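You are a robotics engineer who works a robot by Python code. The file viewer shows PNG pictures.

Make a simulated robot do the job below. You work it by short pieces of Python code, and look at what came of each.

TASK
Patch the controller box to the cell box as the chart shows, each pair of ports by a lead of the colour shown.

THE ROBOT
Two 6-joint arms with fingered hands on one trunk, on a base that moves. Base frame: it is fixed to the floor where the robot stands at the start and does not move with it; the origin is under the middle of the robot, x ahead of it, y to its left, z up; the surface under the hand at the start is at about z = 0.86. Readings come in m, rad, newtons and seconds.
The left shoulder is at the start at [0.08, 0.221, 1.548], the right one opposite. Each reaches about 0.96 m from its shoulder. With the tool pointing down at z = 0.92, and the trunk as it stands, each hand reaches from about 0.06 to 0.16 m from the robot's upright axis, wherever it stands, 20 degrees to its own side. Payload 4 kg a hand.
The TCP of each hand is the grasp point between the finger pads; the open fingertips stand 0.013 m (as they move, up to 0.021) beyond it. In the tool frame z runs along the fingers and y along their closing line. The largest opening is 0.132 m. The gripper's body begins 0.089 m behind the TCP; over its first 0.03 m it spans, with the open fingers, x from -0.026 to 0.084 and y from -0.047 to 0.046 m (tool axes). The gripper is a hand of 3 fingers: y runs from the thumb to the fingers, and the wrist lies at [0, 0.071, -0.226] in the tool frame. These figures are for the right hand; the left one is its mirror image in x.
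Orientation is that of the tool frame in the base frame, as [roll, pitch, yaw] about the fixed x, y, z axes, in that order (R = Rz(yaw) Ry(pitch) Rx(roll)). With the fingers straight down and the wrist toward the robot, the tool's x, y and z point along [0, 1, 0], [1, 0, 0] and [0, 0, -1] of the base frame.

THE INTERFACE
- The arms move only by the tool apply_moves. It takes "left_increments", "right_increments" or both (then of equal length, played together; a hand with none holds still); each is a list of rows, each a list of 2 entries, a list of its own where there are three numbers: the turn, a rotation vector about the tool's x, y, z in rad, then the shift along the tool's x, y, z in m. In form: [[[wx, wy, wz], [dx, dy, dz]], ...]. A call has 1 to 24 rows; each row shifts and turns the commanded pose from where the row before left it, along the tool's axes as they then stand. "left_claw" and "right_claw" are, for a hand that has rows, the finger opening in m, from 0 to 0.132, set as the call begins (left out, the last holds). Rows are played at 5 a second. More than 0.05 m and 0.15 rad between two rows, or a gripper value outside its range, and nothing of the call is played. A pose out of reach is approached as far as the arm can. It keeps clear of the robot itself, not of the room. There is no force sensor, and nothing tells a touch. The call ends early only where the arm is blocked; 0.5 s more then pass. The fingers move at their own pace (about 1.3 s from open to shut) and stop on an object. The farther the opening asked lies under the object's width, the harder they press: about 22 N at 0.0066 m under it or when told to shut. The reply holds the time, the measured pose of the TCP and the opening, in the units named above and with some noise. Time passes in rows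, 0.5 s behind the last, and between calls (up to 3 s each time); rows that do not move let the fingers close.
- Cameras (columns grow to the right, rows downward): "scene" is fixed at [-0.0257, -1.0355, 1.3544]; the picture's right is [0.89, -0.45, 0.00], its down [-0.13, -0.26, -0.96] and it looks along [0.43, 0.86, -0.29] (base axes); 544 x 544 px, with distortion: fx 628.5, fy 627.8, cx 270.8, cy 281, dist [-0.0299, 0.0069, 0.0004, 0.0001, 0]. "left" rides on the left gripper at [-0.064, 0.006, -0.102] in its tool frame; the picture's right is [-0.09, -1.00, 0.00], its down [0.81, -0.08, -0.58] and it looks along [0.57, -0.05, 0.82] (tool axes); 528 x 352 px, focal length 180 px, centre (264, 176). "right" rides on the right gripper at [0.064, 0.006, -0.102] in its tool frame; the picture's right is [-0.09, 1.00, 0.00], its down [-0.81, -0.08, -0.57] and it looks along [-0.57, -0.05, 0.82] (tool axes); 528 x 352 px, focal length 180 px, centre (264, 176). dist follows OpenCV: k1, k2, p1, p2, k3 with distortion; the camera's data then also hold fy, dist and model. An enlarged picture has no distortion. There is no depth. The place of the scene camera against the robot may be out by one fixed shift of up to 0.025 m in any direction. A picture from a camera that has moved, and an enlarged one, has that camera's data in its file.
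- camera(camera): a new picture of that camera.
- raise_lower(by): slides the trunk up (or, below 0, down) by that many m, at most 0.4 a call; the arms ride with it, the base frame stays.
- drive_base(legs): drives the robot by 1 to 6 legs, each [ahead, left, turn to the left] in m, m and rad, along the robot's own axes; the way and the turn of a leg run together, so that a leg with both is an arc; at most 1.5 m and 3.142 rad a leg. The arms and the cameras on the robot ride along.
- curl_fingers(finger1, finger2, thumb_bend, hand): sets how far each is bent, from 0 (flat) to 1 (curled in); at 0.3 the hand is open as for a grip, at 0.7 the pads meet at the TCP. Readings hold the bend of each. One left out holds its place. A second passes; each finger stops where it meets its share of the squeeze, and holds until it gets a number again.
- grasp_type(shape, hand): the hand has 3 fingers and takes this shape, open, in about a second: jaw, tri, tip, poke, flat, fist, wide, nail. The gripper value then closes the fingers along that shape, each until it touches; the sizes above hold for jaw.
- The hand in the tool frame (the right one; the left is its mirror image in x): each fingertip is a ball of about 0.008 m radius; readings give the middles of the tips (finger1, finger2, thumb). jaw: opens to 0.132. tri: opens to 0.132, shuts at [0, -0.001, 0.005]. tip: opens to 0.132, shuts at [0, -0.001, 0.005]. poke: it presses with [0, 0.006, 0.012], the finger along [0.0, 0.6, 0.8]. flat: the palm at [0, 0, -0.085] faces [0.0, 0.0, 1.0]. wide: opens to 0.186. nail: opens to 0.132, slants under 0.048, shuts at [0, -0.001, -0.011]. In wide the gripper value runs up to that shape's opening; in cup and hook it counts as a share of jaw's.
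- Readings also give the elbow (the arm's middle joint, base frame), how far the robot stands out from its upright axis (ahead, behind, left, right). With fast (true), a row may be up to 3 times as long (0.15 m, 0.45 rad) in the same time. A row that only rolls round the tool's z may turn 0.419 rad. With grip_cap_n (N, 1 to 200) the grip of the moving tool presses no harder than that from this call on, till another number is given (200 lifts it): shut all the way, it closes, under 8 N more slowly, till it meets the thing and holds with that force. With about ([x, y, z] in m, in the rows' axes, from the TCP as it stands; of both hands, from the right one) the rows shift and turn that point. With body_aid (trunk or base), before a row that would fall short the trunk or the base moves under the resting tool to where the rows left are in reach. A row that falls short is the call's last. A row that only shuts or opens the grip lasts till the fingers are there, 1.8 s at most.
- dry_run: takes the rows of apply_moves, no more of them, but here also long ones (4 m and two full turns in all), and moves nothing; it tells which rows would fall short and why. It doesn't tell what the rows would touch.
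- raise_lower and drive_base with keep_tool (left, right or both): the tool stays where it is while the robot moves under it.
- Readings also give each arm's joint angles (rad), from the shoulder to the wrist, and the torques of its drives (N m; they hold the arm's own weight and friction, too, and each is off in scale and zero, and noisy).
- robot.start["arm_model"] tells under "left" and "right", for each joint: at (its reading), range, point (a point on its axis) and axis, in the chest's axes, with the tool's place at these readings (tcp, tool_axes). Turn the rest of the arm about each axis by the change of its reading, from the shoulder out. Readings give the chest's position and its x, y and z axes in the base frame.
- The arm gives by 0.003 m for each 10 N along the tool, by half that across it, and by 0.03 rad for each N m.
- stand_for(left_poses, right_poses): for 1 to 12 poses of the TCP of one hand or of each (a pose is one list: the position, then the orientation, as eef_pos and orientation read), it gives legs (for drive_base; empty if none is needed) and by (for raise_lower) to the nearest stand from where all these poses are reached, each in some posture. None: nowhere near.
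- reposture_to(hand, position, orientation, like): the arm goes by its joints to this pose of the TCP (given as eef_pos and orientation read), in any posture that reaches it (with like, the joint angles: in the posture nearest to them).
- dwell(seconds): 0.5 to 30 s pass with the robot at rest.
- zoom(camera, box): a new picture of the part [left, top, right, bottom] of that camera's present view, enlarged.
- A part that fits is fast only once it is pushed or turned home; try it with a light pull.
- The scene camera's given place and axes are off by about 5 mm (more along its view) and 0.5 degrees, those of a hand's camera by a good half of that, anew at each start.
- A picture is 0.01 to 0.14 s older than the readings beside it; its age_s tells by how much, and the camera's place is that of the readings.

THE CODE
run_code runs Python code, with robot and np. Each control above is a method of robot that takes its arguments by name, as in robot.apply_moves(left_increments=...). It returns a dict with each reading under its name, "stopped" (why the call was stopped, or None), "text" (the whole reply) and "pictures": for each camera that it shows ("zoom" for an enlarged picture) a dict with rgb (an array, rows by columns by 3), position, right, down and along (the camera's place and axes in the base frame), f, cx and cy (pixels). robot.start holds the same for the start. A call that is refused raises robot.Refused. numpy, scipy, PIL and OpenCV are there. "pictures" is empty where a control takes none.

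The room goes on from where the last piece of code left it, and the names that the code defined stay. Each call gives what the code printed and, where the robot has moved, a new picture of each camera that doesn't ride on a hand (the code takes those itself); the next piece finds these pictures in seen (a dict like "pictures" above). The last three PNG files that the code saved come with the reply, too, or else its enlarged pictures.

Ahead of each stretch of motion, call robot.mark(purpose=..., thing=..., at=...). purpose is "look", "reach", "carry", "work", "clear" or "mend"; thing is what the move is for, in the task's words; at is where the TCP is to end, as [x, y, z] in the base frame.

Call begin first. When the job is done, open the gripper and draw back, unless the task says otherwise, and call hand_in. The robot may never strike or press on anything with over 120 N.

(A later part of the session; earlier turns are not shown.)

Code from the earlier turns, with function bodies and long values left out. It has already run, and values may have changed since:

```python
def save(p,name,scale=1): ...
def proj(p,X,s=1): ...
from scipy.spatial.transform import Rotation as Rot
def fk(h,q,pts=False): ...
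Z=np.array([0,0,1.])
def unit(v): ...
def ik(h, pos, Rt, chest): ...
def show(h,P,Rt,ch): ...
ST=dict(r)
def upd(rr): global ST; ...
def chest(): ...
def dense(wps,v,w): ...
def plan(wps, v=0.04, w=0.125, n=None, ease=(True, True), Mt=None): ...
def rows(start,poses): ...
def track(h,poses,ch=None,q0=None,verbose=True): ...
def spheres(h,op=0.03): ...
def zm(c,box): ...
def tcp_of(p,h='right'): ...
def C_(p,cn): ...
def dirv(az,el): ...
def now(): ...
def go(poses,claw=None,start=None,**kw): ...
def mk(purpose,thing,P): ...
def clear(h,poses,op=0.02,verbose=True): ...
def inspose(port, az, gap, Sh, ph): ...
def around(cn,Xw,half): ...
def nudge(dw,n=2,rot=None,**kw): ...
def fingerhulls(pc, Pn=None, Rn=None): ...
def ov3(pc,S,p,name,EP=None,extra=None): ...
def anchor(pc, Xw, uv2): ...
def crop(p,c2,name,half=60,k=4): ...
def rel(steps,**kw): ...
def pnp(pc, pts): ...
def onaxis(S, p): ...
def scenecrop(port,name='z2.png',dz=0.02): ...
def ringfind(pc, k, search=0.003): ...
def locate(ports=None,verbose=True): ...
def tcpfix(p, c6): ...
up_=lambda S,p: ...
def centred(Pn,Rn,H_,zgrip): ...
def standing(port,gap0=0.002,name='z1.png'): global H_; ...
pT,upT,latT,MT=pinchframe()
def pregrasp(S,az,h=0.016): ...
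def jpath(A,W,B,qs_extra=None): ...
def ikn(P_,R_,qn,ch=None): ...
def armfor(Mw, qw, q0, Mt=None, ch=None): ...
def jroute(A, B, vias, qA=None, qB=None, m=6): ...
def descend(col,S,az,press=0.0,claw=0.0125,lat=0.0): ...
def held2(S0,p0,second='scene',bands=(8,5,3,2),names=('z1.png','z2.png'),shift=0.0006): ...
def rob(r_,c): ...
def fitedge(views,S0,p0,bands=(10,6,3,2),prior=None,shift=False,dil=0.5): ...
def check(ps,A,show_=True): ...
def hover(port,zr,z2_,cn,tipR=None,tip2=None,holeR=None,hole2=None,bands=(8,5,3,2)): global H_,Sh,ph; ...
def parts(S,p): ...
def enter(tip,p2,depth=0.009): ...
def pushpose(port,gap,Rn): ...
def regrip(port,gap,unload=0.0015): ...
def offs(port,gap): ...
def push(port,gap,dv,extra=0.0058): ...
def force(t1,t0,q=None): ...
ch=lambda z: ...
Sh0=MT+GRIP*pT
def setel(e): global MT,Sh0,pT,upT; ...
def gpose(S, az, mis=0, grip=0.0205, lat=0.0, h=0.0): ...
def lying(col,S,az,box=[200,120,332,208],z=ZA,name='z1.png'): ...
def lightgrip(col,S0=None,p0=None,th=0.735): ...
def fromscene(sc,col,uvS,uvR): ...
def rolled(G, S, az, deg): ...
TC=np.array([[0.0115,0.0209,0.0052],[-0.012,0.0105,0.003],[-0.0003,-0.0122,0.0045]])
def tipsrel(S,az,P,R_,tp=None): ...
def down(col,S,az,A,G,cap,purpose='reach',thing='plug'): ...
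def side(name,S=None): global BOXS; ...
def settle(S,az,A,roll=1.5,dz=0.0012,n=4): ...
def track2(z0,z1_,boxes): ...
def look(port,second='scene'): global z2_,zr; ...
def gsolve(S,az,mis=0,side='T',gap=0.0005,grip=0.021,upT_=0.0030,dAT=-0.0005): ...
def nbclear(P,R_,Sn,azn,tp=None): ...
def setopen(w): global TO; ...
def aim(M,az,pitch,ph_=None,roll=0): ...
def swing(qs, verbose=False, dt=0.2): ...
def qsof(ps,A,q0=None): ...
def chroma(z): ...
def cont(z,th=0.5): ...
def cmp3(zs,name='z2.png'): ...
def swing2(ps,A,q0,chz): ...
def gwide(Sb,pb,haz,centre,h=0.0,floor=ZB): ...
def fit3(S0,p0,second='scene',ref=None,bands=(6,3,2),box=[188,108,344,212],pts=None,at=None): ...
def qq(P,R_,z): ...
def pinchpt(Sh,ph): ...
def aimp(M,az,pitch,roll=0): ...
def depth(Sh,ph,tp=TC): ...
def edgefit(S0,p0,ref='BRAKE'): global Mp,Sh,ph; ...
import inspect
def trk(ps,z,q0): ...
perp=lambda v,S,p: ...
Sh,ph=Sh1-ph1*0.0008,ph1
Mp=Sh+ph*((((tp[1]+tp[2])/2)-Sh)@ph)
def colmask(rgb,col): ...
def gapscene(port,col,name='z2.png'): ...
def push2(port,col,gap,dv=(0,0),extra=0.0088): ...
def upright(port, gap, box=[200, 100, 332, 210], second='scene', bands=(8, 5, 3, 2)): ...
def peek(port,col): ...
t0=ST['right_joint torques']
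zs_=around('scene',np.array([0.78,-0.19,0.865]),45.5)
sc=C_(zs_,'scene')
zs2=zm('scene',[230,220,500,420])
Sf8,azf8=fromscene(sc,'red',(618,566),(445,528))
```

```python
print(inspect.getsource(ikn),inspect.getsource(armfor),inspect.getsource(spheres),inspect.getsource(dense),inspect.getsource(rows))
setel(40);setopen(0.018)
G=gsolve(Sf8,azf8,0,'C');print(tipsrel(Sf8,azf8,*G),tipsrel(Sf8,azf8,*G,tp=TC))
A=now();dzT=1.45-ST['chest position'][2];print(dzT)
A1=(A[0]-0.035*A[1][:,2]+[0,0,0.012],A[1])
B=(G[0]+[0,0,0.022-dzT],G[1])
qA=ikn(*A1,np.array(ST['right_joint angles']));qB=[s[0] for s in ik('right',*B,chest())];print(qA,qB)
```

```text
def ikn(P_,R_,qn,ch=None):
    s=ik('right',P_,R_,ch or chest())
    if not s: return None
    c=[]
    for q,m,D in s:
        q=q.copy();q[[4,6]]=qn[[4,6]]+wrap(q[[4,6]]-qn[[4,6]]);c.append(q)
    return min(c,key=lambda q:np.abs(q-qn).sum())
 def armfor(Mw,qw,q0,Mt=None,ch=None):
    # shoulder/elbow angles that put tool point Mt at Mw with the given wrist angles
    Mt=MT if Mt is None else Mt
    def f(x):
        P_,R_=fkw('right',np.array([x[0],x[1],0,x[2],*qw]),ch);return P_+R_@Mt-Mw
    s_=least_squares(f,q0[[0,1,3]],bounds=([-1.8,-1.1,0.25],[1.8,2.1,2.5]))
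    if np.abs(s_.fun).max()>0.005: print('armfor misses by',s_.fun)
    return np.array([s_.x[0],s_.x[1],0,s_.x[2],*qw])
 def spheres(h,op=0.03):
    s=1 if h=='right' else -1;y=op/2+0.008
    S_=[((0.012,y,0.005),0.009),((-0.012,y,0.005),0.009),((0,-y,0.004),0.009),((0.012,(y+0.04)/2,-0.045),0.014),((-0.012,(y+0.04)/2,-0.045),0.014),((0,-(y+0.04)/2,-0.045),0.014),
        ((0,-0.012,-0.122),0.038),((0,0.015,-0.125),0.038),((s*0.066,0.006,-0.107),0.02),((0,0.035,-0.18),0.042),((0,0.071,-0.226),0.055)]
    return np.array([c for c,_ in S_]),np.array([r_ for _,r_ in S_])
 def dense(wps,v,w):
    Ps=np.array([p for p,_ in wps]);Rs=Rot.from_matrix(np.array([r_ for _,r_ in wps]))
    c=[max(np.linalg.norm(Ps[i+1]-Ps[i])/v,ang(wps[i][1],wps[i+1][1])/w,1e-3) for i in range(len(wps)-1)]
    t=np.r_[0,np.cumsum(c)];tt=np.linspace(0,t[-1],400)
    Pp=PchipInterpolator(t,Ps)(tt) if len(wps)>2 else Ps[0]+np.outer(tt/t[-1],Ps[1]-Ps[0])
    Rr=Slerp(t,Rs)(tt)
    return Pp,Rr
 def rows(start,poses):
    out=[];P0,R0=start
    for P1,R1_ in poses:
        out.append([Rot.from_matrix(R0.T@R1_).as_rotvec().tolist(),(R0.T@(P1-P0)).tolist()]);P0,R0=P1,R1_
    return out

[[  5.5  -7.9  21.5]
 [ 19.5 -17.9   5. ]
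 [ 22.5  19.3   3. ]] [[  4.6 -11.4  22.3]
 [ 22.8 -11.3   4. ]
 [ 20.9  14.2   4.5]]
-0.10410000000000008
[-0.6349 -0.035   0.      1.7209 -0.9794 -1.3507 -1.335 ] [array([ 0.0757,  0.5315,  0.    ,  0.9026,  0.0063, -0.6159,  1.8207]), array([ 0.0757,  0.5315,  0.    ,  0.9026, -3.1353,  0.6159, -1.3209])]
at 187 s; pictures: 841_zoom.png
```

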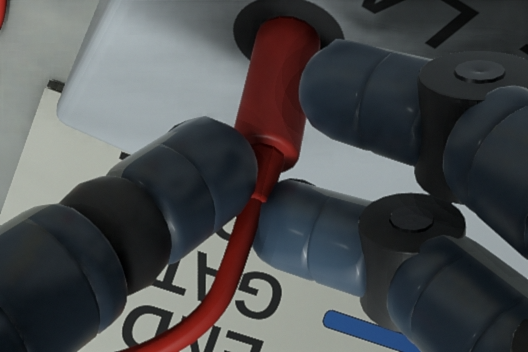

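```python
print(ST['right_shape'])
setopen(0.0115)
def gs(S,az,mis=0,side='C',grip=0.021): return gsolve(S,az,mis,side,0.0005,grip,0.0028,-0.0016)
G=gs(Sf8,azf8);print(tipsrel(Sf8,azf8,*G).tolist(),tipsrel(Sf8,azf8,*G,tp=TC).tolist())
A=now();A0=(A[0]-[0,0,0.002],A[1]);A1=(A[0]-0.035*A[1][:,2]+[0,0,0.010],A[1])
B=(G[0]+[0,0,0.020-dzT],G[1])
wp=jroute(A1,B,[((0.52,0.07,1.035),0.2),((0.63,-0.10,1.04),0.62)])
ps=plan([A0]+wp,Mt=MT,v=0.042,w=0.135)
print(len(ps));ok=check(ps,A)
print([np.round(p+R_@MT,3).tolist() for p,R_ in ps[::3]])
```

```text
fingers
[[6.4, -5.6, 18.5], [20.4, -14.9, 1.6], [21.7, 16.3, 2.8]] [[4.6, -12.1, 20.0], [22.8, -11.3, 1.7], [20.9, 14.2, 3.3]]
22
right 22 rows; far: [] min margin -0.23 max step 0.23 end q [ 0.08  0.51  0.    0.91 -3.09  0.57 -1.34]
right clear {'table': (0.088, 0, 0), 'back': (0.109, 21, 2), 'left': (0.287, 0, 10), 'cell': (0.028, 0, 0), 'ctrl': (0.145, 0, 1), 'chart': (0.154, 0, 2)}
right hand would fall short: row 15, 16, 17, 18, 19, 20, 21, 22 (row 15: the arm can't take that pose from this posture; short by 0.021 m and 0.122 rad; another posture of the arm reaches the last pose; with body_aid the robot looks for a place from which the rows are in reach)
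[[0.543, 0.133, 0.968], [0.522, 0.103, 1.021], [0.524, 0.048, 1.036], [0.572, -0.035, 1.039], [0.633, -0.103, 1.04], [0.687, -0.146, 1.027], [0.739, -0.175, 1.004], [0.771, -0.188, 0.989]]
at 187 s; pictures: scene, 842_zoom.png
```

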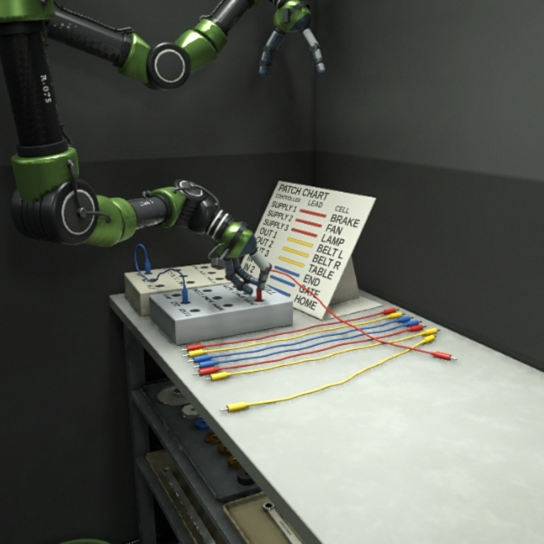

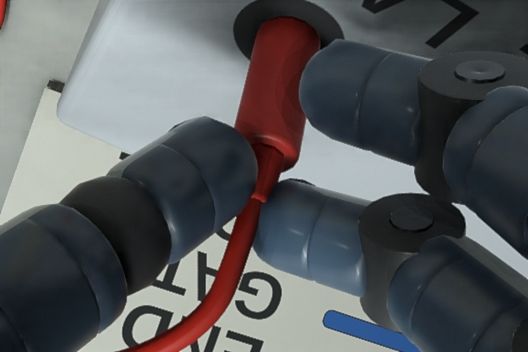

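```python
def iks(P_,R_,c=None,sg=-1):
    s=ik('right',P_,R_,c or chest())
    s=[x for x in s if x[0][5]*sg>0] if s else []
    return s[0][0] if s else None
qA=ikn(*A1,np.array(ST['right_joint angles']));qB=iks(*B)
wp=jroute(A1,B,[((0.52,0.07,1.035),0.2),((0.63,-0.10,1.04),0.62)],qA=qA,qB=qB)
ps=plan([A0]+wp,Mt=MT,v=0.045,w=0.14)
print(len(ps));ok=check(ps,A)
print([np.round(p+R_@MT,3).tolist() for p,R_ in ps[::3]])
rw=rows(A,ps);print(max(np.linalg.norm(r_[0]) for r_ in rw),max(np.linalg.norm(r_[1]) for r_ in rw))
```

```text
33
right 33 rows; far: [] min margin 0.60 max step 0.12 end q [ 0.08  0.51  0.    0.91  0.05 -0.57  1.8 ]
right clear {'table': (0.089, 0, 0), 'back': (0.109, 32, 2), 'left': (0.287, 0, 10), 'cell': (0.029, 0, 0), 'ctrl': (0.146, 0, 1), 'chart': (0.155, 0, 2)}
every row is in reach
[[0.543, 0.133, 0.969], [0.524, 0.112, 1.014], [0.52, 0.079, 1.033], [0.526, 0.041, 1.037], [0.549, -0.002, 1.038], [0.58, -0.046, 1.039], [0.614, -0.084, 1.04], [0.646, -0.115, 1.039], [0.68, -0.141, 1.03], [0.717, -0.164, 1.015], [0.756, -0.183, 0.996]]
0.13795918922682684 0.03130863183685553
at 187 s; pictures: scene
```

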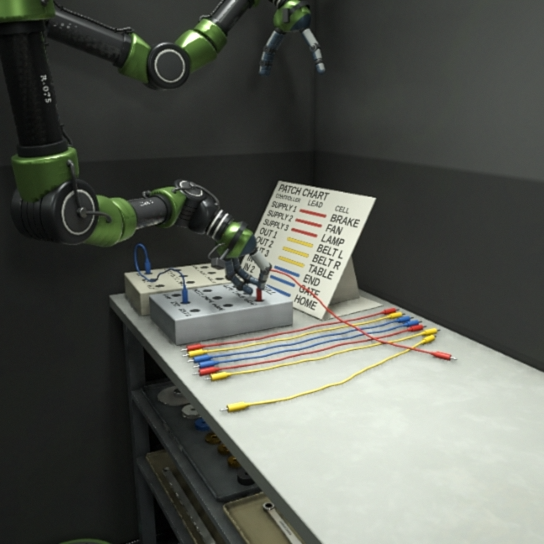

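```python
mk('clear','red plug in LAMP',A1[0]);go([A0]+ps[:9],start=A,claw=0.024)
mk('reach','red lead, free plug',G[0]);go(ps[9:],start=ps[8])
r=upd(robot.raise_lower(by=dzT));print(r['stopped'],r['chest position'],r['right_fingertips'])
Sg,azg,A,e,n=lying('red',Sf8,azf8,box=[188,95,344,199]);print(Sg,np.degrees(azg),e,n,tipsrel(Sg,azg,*A).tolist())
gapscene('LAMP','red')
```

```text
t 189.2 err [-2.4262 -0.5634  2.3739] mm [0.0049 0.0012 0.0003] w 0.0268 cz 1.5527
t 195.1 err [-2.2309  0.0498 -0.7829] mm [ 0.0045  0.0017 -0.0012] w 0.0268 cz 1.5525
None [0.0047, 0.17, 1.4508] [[0.0122, 0.0194, 0.0051], [-0.0121, 0.0201, 0.0054], [0.0007, -0.0226, 0.0039]]
[ 0.7838 -0.2052  0.865 ] -59.7167697272838 0.20500901292865592 49 [[6.9, -11.6, 37.3], [20.9, -21.0, 20.4], [22.4, 10.3, 21.7]]
gap by scene [-0.1, -0.0, -0.0] ring 0.85
at 197 s; pictures: scene, z1.png, z2.png
```

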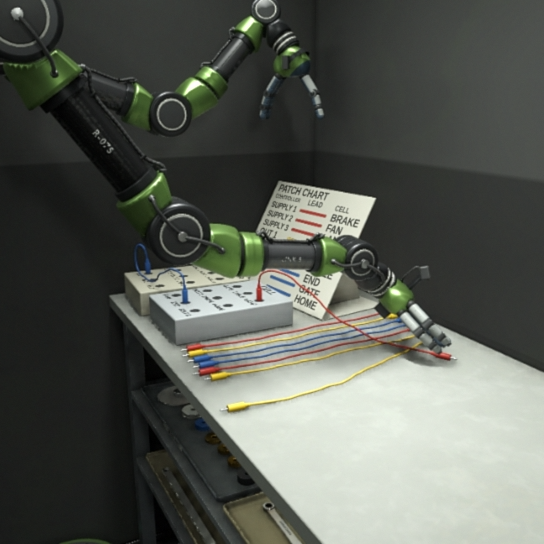

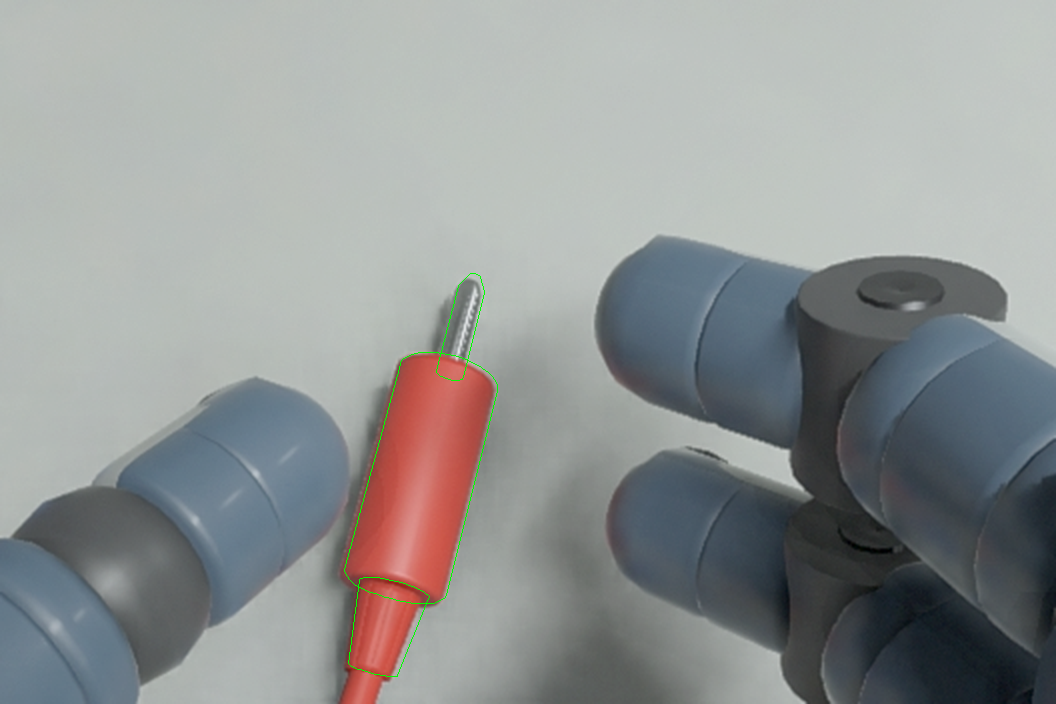

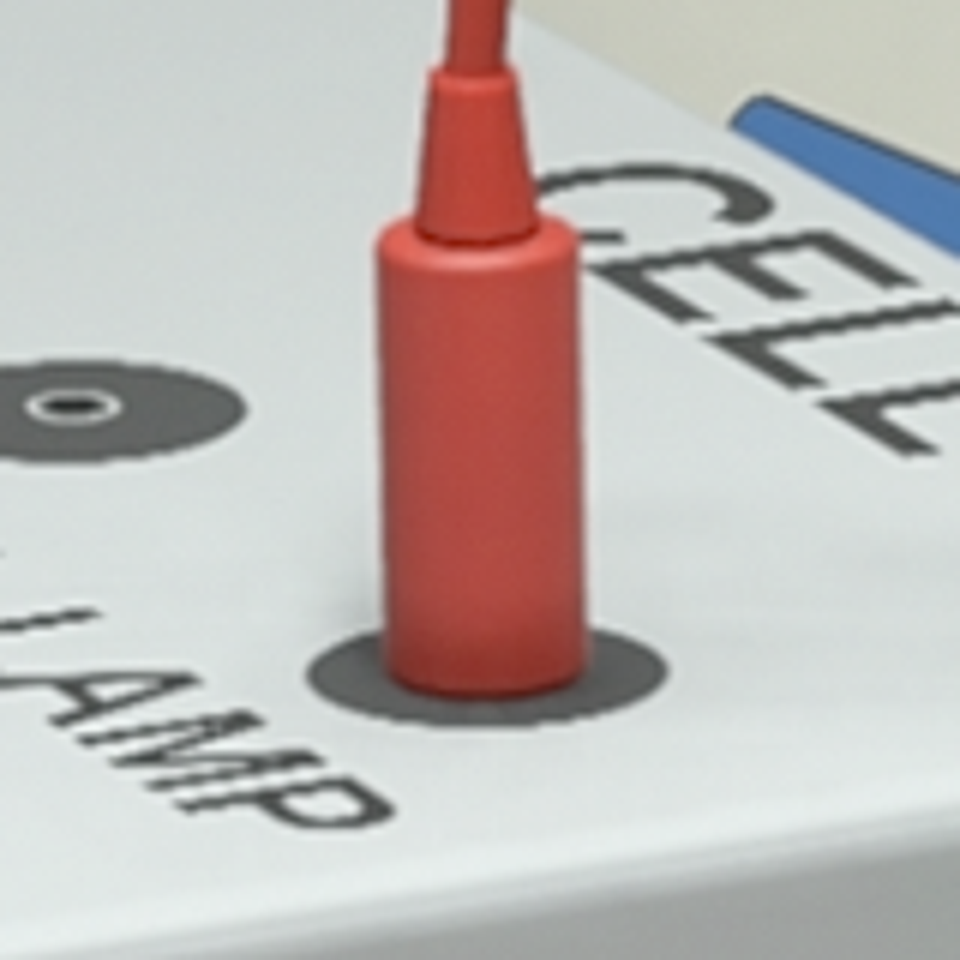

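```python
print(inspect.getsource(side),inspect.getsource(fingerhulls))
def sizefit(S,az,box=[200,120,332,208],name='z1.png'):
    z_=zm('right',box);rc=C_(z_,'right');Pn,Rn=tcp_of(z_)
    S2,p2,EP,e,sh,pp=fitedge([(rc,fingerhulls(rc,Pn,Rn),1)],S,dirv(az,0),bands=(6,4,3,2),prior=lambda S,p:[p[2]*150])
    if name: ov3(pp[0],S2,p2,name,EP[0])
    a2=np.arctan2(p2[1],p2[0]);print('size fit',S2,'az %.1f tilt %.1f'%(np.degrees(a2),np.degrees(np.arcsin(p2[2]))),'fit %.2f'%e,sh,[len(a) for j,a in EP[0]]);return S2,a2,(Pn,Rn)
for i in range(2): Sx,ax,Ax=sizefit(Sg,azg,box=[188,120,320,208])
zA=side('z2.png',Sg+[-0.01,0.015,0.015])
```

```text
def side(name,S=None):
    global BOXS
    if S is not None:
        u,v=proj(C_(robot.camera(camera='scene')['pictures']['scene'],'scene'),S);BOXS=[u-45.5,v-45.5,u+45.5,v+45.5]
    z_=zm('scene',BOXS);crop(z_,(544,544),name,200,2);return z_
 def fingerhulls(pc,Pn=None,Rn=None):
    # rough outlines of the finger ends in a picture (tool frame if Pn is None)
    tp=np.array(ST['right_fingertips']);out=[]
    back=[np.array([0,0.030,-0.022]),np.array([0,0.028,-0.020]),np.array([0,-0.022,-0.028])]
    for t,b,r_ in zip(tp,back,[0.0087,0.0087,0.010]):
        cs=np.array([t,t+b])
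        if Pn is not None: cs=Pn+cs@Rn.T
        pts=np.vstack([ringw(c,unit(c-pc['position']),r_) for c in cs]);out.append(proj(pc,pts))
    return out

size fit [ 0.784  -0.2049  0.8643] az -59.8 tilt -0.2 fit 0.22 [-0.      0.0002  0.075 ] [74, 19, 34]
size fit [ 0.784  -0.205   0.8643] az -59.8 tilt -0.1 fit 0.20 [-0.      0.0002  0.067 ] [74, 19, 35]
at 197 s; pictures: z1.png, z2.png
```

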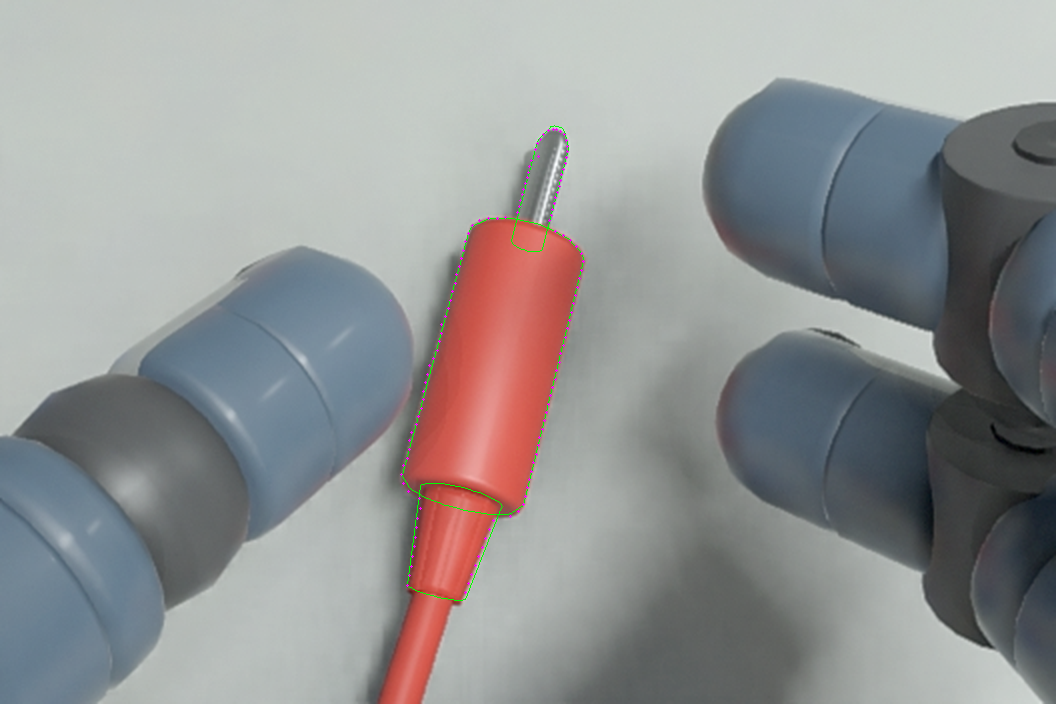

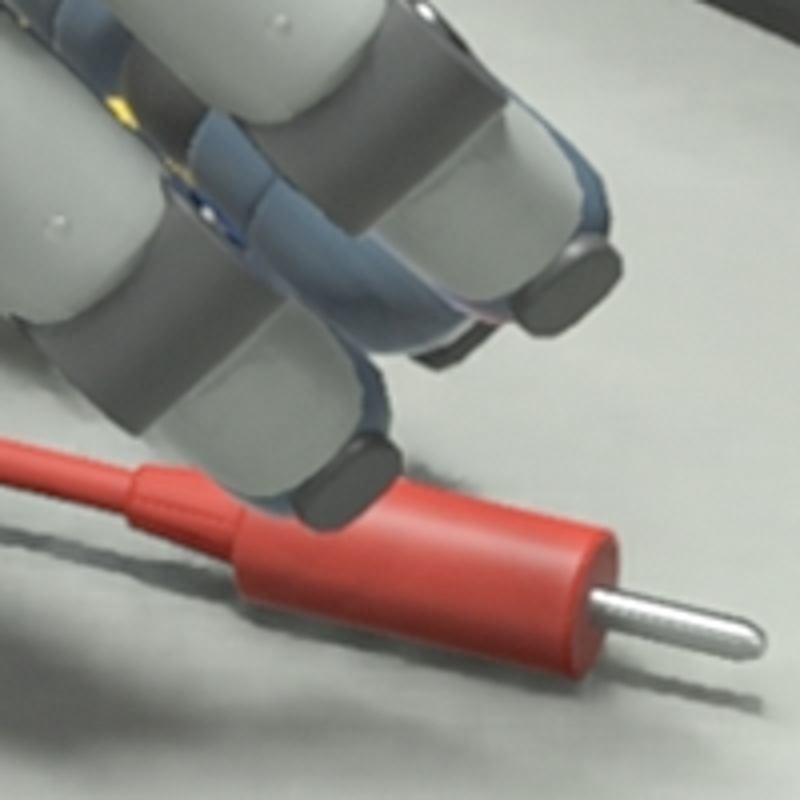

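```python
def down2(col,S,az,A,G,cap=8,claw=0.0115,thing='plug',purpose='reach'):
    mk(purpose,thing,G[0]);t0=ST['right_joint torques'];h=(A[0]-G[0])[2]
    ps=([(G[0]+[0,0,h*0.75],G[1])] if h>0.016 else [])+[(G[0]+[0,0,0.0095],G[1]),(G[0]+[0,0,0.0035],G[1]),G]
    go(ps,start=A,grip_cap_n=cap,claw=claw)
    S2,az2,A2=sizefit(S,az);print(tipsrel(S2,az2,*A2,tp=ST['right_fingertips']).tolist(),ST['right_fingertips'],force(ST['right_joint torques'],t0))
    return S2,az2,A2
Sg=Sx.copy();Sg[2]=0.8646;azg=ax;G=gs(Sg,azg)
Sg2,azg2,A2=down2('red',Sg,azg,Ax,G,thing='red lead, free plug');zA=side('z2.png')
```

```text
t 198.5 err [ 0.8761 -1.3091  3.7171] mm [-0.0008 -0.0011 -0.0012] w 0.0125 cz 1.4512
size fit [ 0.7847 -0.2048  0.8644] az -59.3 tilt 0.0 fit 0.55 [ 0.      0.0001 -0.0845] [22, 18, 0]
[[7.0, -0.7, 21.9], [20.8, -12.4, 4.9], [21.7, 13.0, 9.0]] [[0.013, 0.01, 0.0035], [-0.0117, 0.0129, 0.0034], [0.0, -0.0099, 0.001]] [-0.0235  1.4295 -4.9394]
at 198 s; pictures: scene, z1.png, z2.png
```

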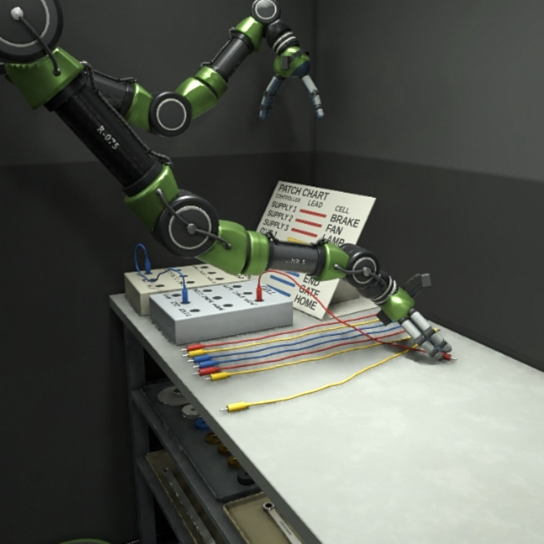

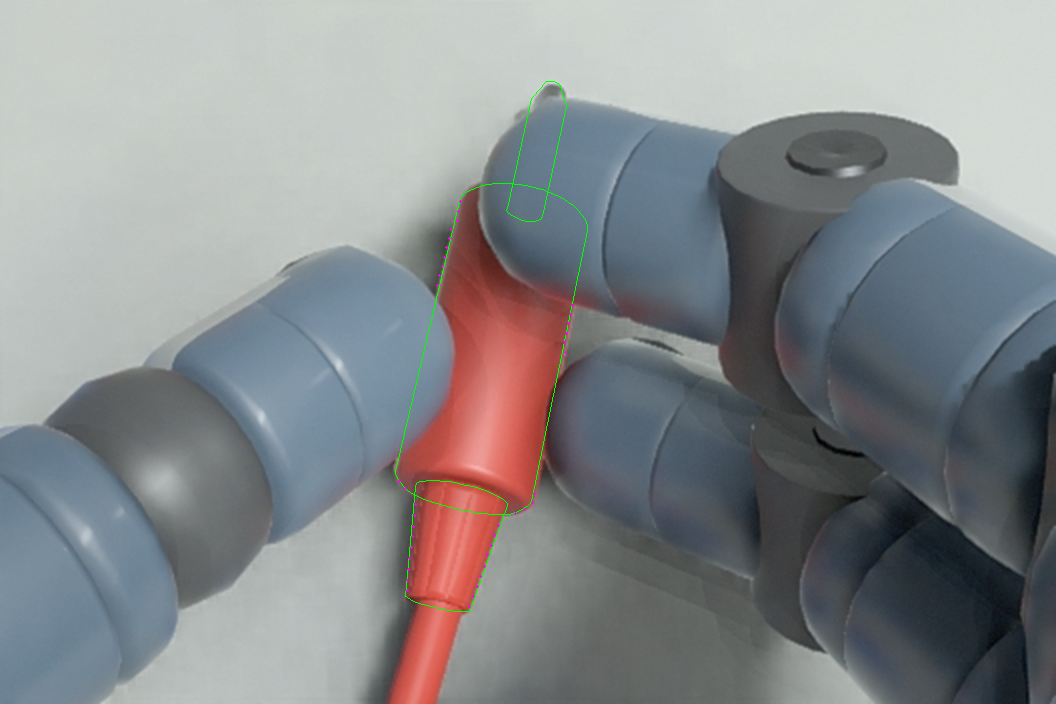

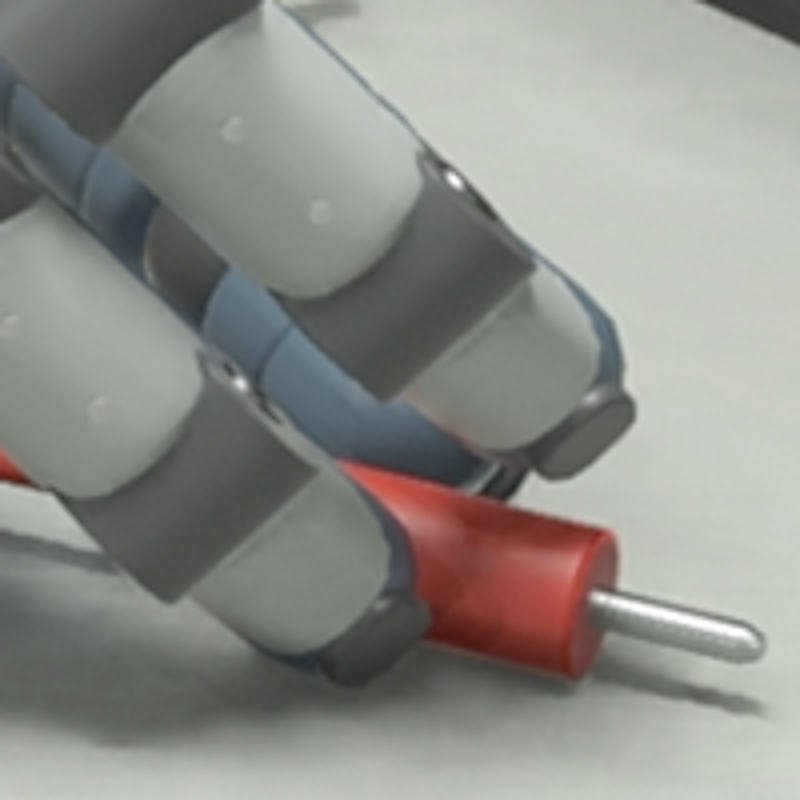

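```python
t1=ST['right_joint torques']
r=upd(robot.curl_fingers(finger1=0.625,finger2=0.652,thumb_bend=0.652,hand='right'));print(r['right_fingertips'],r['right_bend'],force(r['right_joint torques'],t1))
Sg2,azg2,A2=sizefit(Sg,azg);print(tipsrel(Sg2,azg2,*A2,tp=ST['right_fingertips']).tolist(),(A2[0]-G[0])*1e3);zA=side('z2.png')
```

```text
[[0.0125, 0.0209, 0.0045], [-0.0123, 0.0164, 0.0052], [0.0, -0.0124, 0.0017]] [0.62, 0.64, 0.65] [-0.7275 -1.2746  2.1862]
size fit [ 0.7827 -0.2043  0.866 ] az -59.8 tilt -0.2 fit 0.43 [-0.      0.0002  0.0088] [60, 18, 32]
[[4.0, -11.3, 21.7], [19.2, -16.3, 2.2], [22.3, 14.9, 5.8]] [-0.5895  0.3961  1.9431]
at 200 s; pictures: scene, z1.png, z2.png
```

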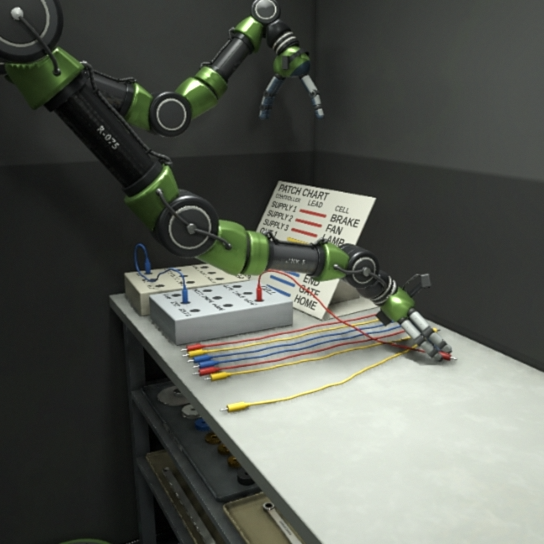

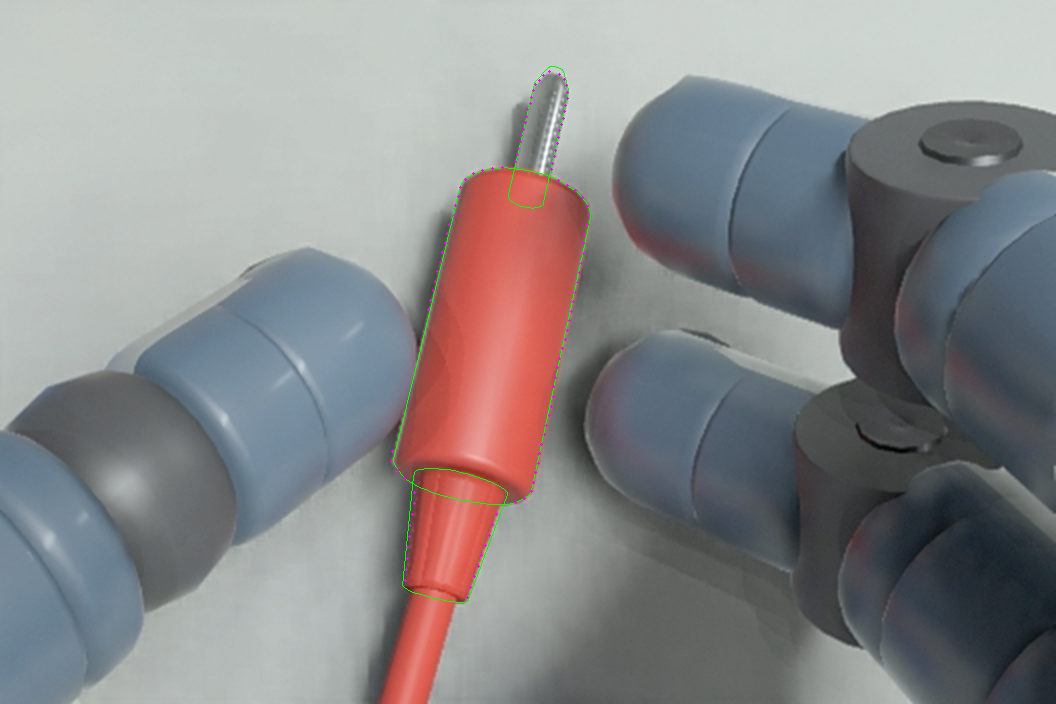

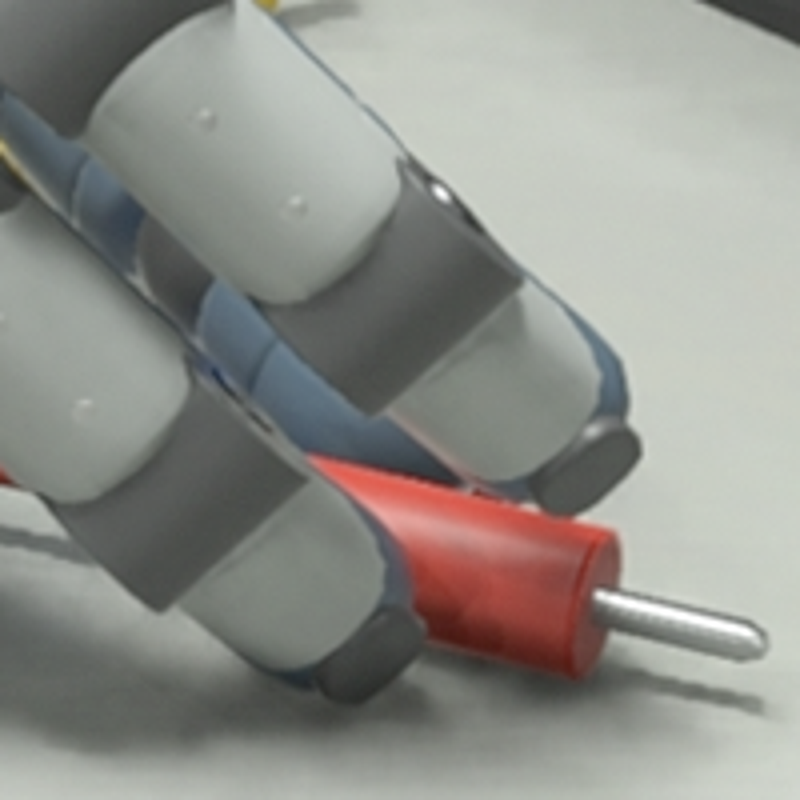

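```python
tp=np.array(ST['right_fingertips']);t1=ST['right_joint torques'];A2=now()
D=Rot.from_rotvec(dirv(azg2,0)*np.radians(-4.5)).as_matrix();c=A2[0]+A2[1]@tp[1];B=(c+D@(A2[0]-c)+Z*0.0008,D@A2[1])
print(tipsrel(Sg2,azg2,*A2,tp=tp).tolist(),tipsrel(Sg2,azg2,*B,tp=tp).tolist())
go([B],start=A2);print(ST['right_fingertips'],ST['right_bend'],force(ST['right_joint torques'],t1))
Sg2,azg2,A2=sizefit(Sg,azg);print(tipsrel(Sg2,azg2,*A2,tp=ST['right_fingertips']).tolist());zA=side('z2.png')
```

```text
[[4.0, -11.3, 21.7], [19.2, -16.3, 2.2], [22.3, 14.9, 5.8]] [[4.0, -9.8, 22.1], [19.2, -16.3, 3.0], [22.3, 15.1, 4.2]]
t 200.6 err [ 2.8794 -0.7882  1.8339] mm [ 0.0007 -0.0091  0.0012] w 0.021 cz 1.4503
[[0.0125, 0.0209, 0.0045], [-0.0124, 0.0152, 0.0049], [0.0, -0.0124, 0.0017]] [0.62, 0.65, 0.65] [-2.1353  1.3198  1.067 ]
size fit [ 0.7846 -0.2044  0.8665] az -59.6 tilt -0.2 fit 0.48 [-0.0001  0.0002  0.0018] [56, 18, 25]
[[3.3, -9.2, 21.5], [19.0, -14.5, 2.1], [21.6, 15.8, 3.7]]
at 201 s; pictures: scene, z1.png, z2.png
```

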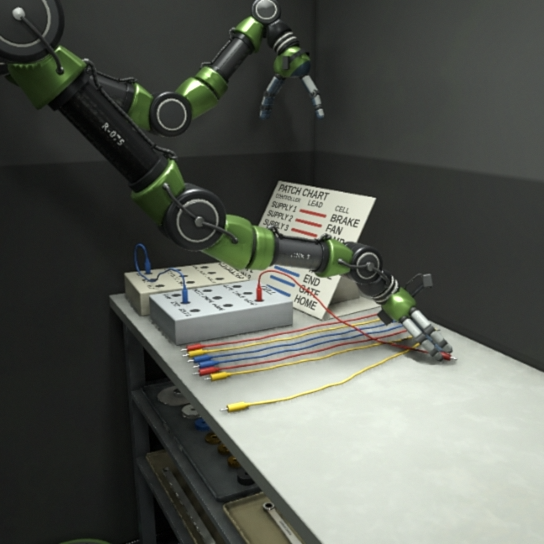

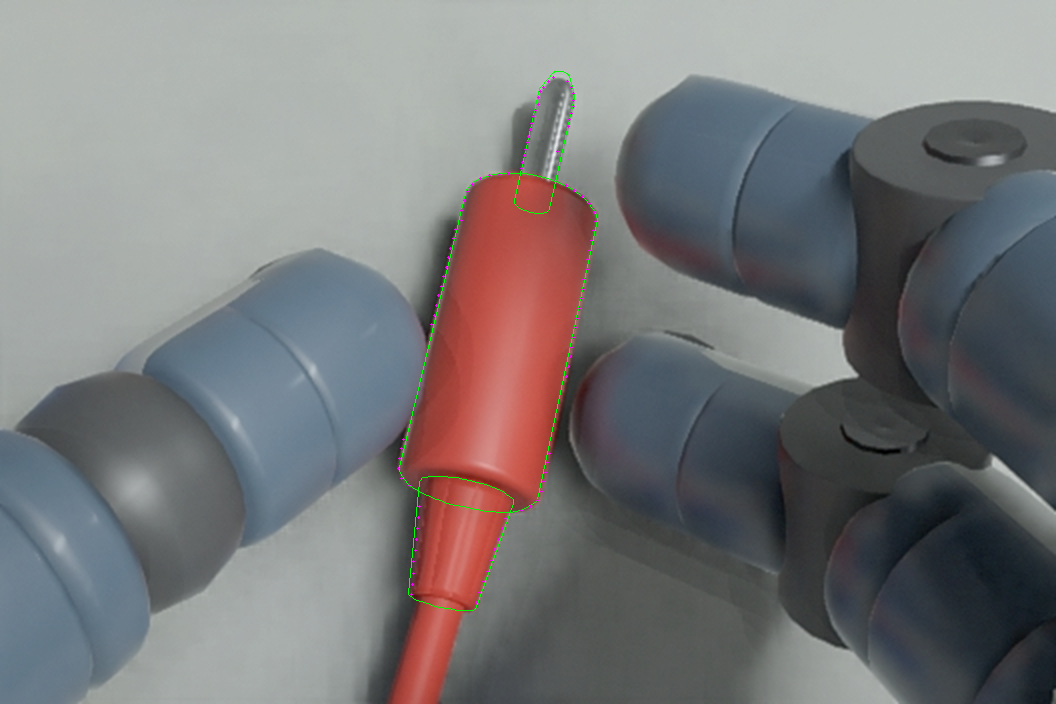

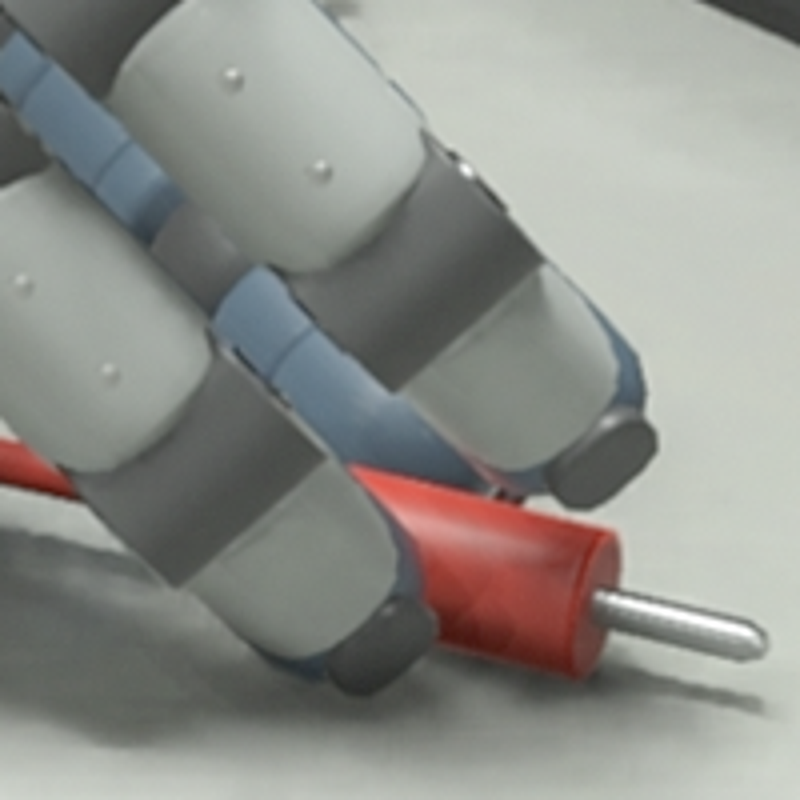

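```python
def closepinch(S,az,A2,th=0.73):
    global Sh,ph,Mp
    r=upd(robot.curl_fingers(finger1=0.625,finger2=0.765,thumb_bend=th,hand='right'));tp=np.array(r['right_fingertips']);print(r['time'],tp.tolist(),r['right_bend'])
    S3,az3,A3=sizefit(S,az);Pn,Rn=A3;Sh,ph=Rn.T@(S3-Pn),Rn.T@dirv(az3,0);Mp=Sh+ph*((((tp[1]+tp[2])/2)-Sh)@ph)
    print(tipsrel(S3,az3,*A3,tp=tp).tolist(),'d,grip,angle',np.round(depth(Sh,ph,tp),1),'tip distance %.1f'%(np.linalg.norm(tp[1]-tp[2])*1e3));return S3,az3,A3
Sg3,azg3,A3=closepinch(Sg2,azg2,A2);zA=side('z2.png')
```

```text
201.8 [[0.0125, 0.0209, 0.0045], [-0.0119, 0.014, 0.0051], [-0.0005, -0.0091, 0.0042]] [0.62, 0.67, 0.71]
size fit [ 0.7842 -0.206   0.864 ] az -60.0 tilt -0.0 fit 0.48 [-0.      0.0001 -0.1197] [23, 18, 18]
[[4.7, -8.3, 24.3], [20.2, -12.5, 4.7], [20.5, 13.3, 5.6]] d,grip,angle [ 5.1 20.4 39.8] tip distance 25.8
at 202 s; pictures: scene, z1.png, z2.png
```

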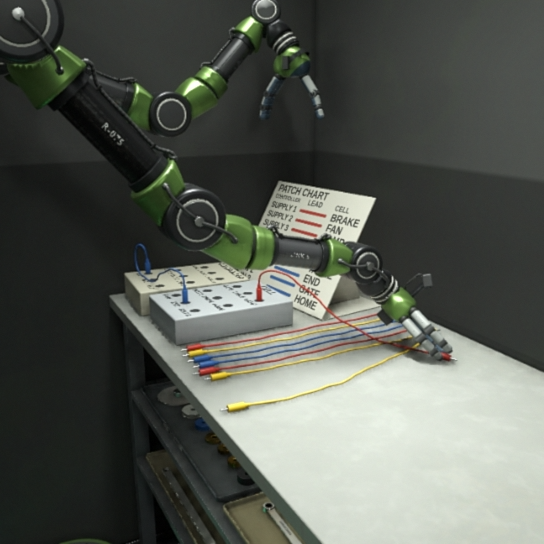

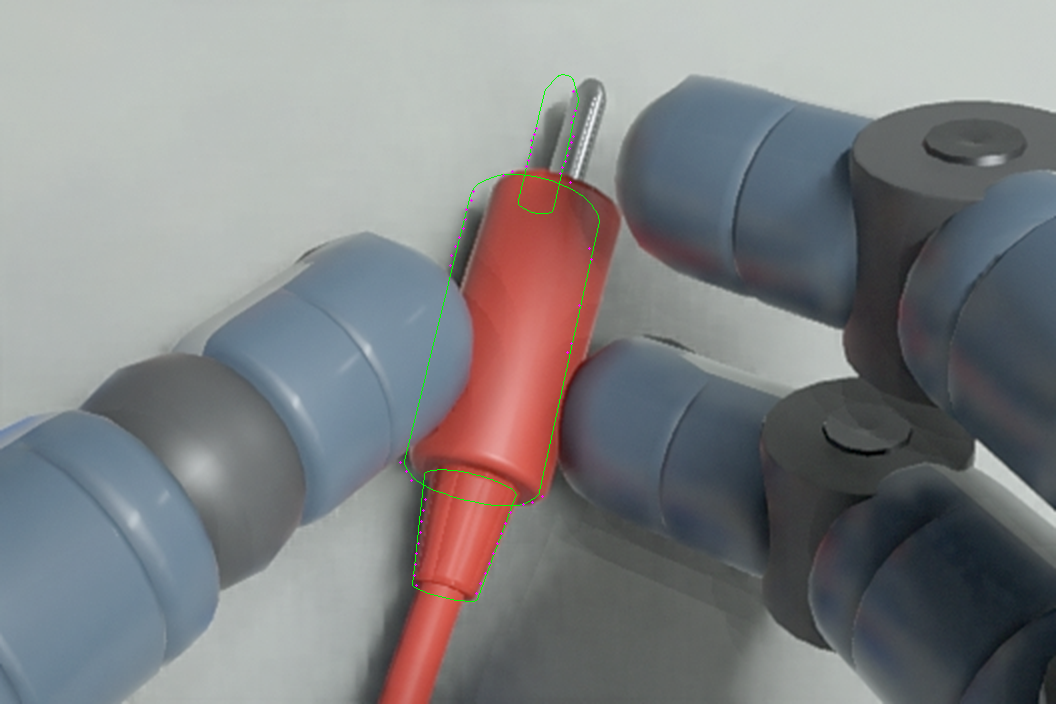

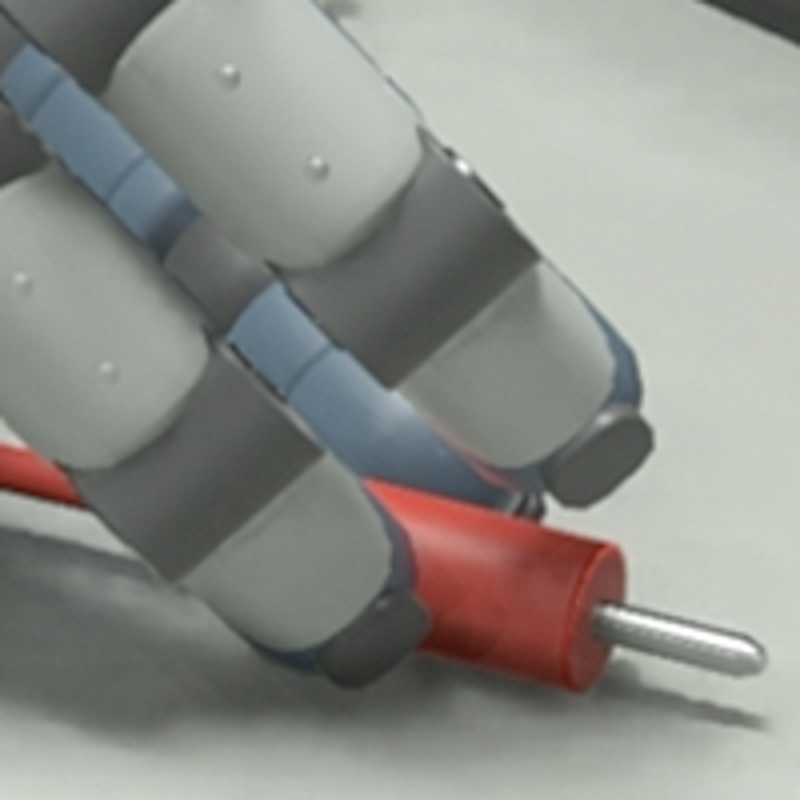

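```python
def gripfit(col,S,az):
    global Sh,ph,Mp
    tp=np.array(ST['right_fingertips']);S1,az1,A1,e,n=lying(col,S,az,z=S[2],name=None)
    S3,az3,A3=sizefit(S1,az1);Pn,Rn=A3;Sh,ph=Rn.T@(S3-Pn),Rn.T@dirv(az3,0);Mp=Sh+ph*((((tp[1]+tp[2])/2)-Sh)@ph)
    print(tipsrel(S3,az3,*A3,tp=tp).tolist(),'d,grip,angle',np.round(depth(Sh,ph,tp),1),'tip distance %.1f'%(np.linalg.norm(tp[1]-tp[2])*1e3));return S3,az3,A3
Sg3,azg3,A3=gripfit('red',Sg2,azg2)
```

```text
size fit [ 0.7829 -0.2064  0.8664] az -62.2 tilt -0.2 fit 0.66 [-0.0001  0.0001 -0.3892] [35, 8, 30]
[[4.1, -7.2, 21.8], [19.5, -11.9, 2.2], [20.8, 13.8, 3.1]] d,grip,angle [ 2.6 20.1 39.9] tip distance 25.8
at 202 s; pictures: z1.png
```

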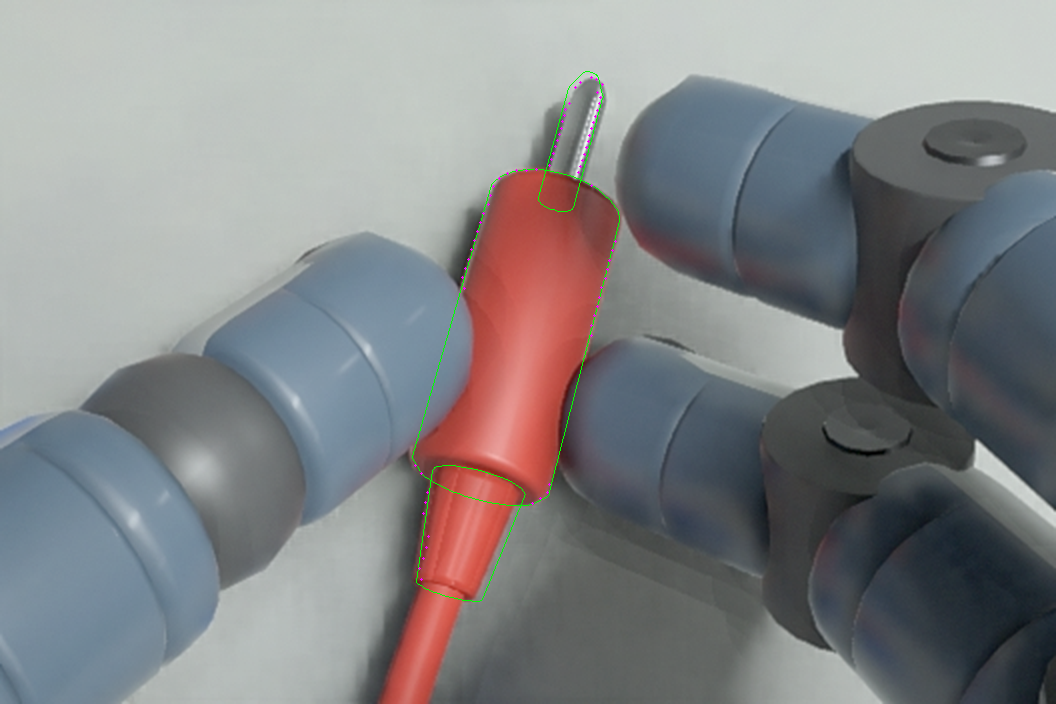

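```python
import time
def swingq(qs,dt=0.2):
    # fast version: drift integral at the pinch in plug axes
    qs=np.array(qs);tot=np.zeros(3);out=[];up=unit(upT-ph*(upT@ph));la=np.cross(up,ph)
    pos=lambda q:(lambda pr:pr[0]+pr[1]@Mp)(fk('right',q))
    for i in range(len(qs)-1):
        q,v=(qs[i]+qs[i+1])/2,(qs[i+1]-qs[i])/dt;e=0.02;p0,R0=fk('right',q)
        a=R0.T@((pos(q+e*v)-2*(p0+R0@Mp)+pos(q-e*v))/e**2);tot=tot-dt*np.array([a@ph,a@up,a@la]);out.append(tot.copy())
    return np.array(out)
def tips_(ps): return np.array([p+R_@(Sh+ph*0.0141) for p,R_ in ps])
def evalpath(ps,A):
    res=track('right',ps,q0=ikn(*A,np.array(ST['right_joint angles'])),verbose=False)
    if any(x is None for x in res): return None
    sw=swingq([ikn(*A,np.array(ST['right_joint angles']))]+[x[0] for x in res]);cl=clear('right',ps[2:],verbose=False)
    return dict(n=len(ps),mg=round(float(min(x[1] for x in res)),2),step=round(float(max(x[2] for x in res)),2),upmin=round(float(sw[:,1].min()),3),end=np.round(sw[-1],3).tolist(),chart=cl['chart'][0],back=cl['back'][0],box=min(cl['cell'][0],cl['ctrl'][0]))
A=A3;A1=(A[0]+[0,0,0.012],A[1]);qA=ikn(*A1,np.array(ST['right_joint angles']));print(qA)
t_=time.time()
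for azl in (-30,-45,-60):
  B=inspose('SUPPLY 3',azl,0.014,Sh,ph);qB=iks(*B);print(azl,qB)
  for sh_ in [(0.05,0.3,0.65,0.95),(0.15,0.55,0.85,0.99),(0.02,0.15,0.5,0.92)]:
    V=[(0.752,-0.16,0.92),(0.69,-0.01,1.0),(0.635,0.19,1.025),(0.555,0.32,0.995)]
    ps=plan([A]+jroute(A1,B,list(zip(V,sh_)),qA=qA,qB=qB),Mt=MT,v=0.035,w=0.1);print('  ',sh_,evalpath(ps,A))
print(time.time()-t_)
```

```text
[ 0.063   0.5832  0.      0.7859 -0.0449 -0.5754  1.8623]
-30 [-0.3876  0.7417  0.      0.6948  1.1822 -1.445   2.1354]
   (0.05, 0.3, 0.65, 0.95) {'n': 26, 'mg': 0.56, 'step': 0.22, 'upmin': -0.196, 'end': [0.271, -0.182, 0.186], 'chart': 0.068, 'back': 0.127, 'box': 0.023}
   (0.15, 0.55, 0.85, 0.99) {'n': 24, 'mg': 0.56, 'step': 0.17, 'upmin': -0.135, 'end': [0.262, -0.114, 0.161], 'chart': 0.066, 'back': 0.12, 'box': 0.023}
   (0.02, 0.15, 0.5, 0.92) {'n': 28, 'mg': 0.56, 'step': 0.21, 'upmin': -0.226, 'end': [0.268, -0.214, 0.188], 'chart': 0.069, 'back': 0.127, 'box': 0.023}
-45 [-0.3746  0.5356  0.      1.0556  1.145  -1.2767  2.3803]
   (0.05, 0.3, 0.65, 0.95) {'n': 25, 'mg': 0.62, 'step': 0.21, 'upmin': -0.2, 'end': [0.229, -0.199, 0.157], 'chart': 0.068, 'back': 0.126, 'box': 0.023}
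   (0.15, 0.55, 0.85, 0.99) {'n': 24, 'mg': 0.62, 'step': 0.15, 'upmin': -0.136, 'end': [0.21, -0.134, 0.137], 'chart': 0.067, 'back': 0.117, 'box': 0.023}
   (0.02, 0.15, 0.5, 0.92) {'n': 27, 'mg': 0.62, 'step': 0.21, 'upmin': -0.224, 'end': [0.226, -0.223, 0.157], 'chart': 0.069, 'back': 0.127, 'box': 0.023}
-60 [-0.3839  0.3785  0.      1.3043  1.0411 -1.0774  2.6023]
   (0.05, 0.3, 0.65, 0.95) {'n': 24, 'mg': 0.4, 'step': 0.21, 'upmin': -0.199, 'end': [0.198, -0.199, 0.142], 'chart': 0.068, 'back': 0.125, 'box': 0.023}
   (0.15, 0.55, 0.85, 0.99) {'n': 24, 'mg': 0.4, 'step': 0.14, 'upmin': -0.145, 'end': [0.176, -0.145, 0.123], 'chart': 0.066, 'back': 0.116, 'box': 0.023}
   (0.02, 0.15, 0.5, 0.92) {'n': 27, 'mg': 0.4, 'step': 0.21, 'upmin': -0.208, 'end': [0.189, -0.208, 0.139], 'chart': 0.068, 'back': 0.126, 'box': 0.023}
6.563854217529297
at 202 s; pictures: none, as the robot has not moved
```

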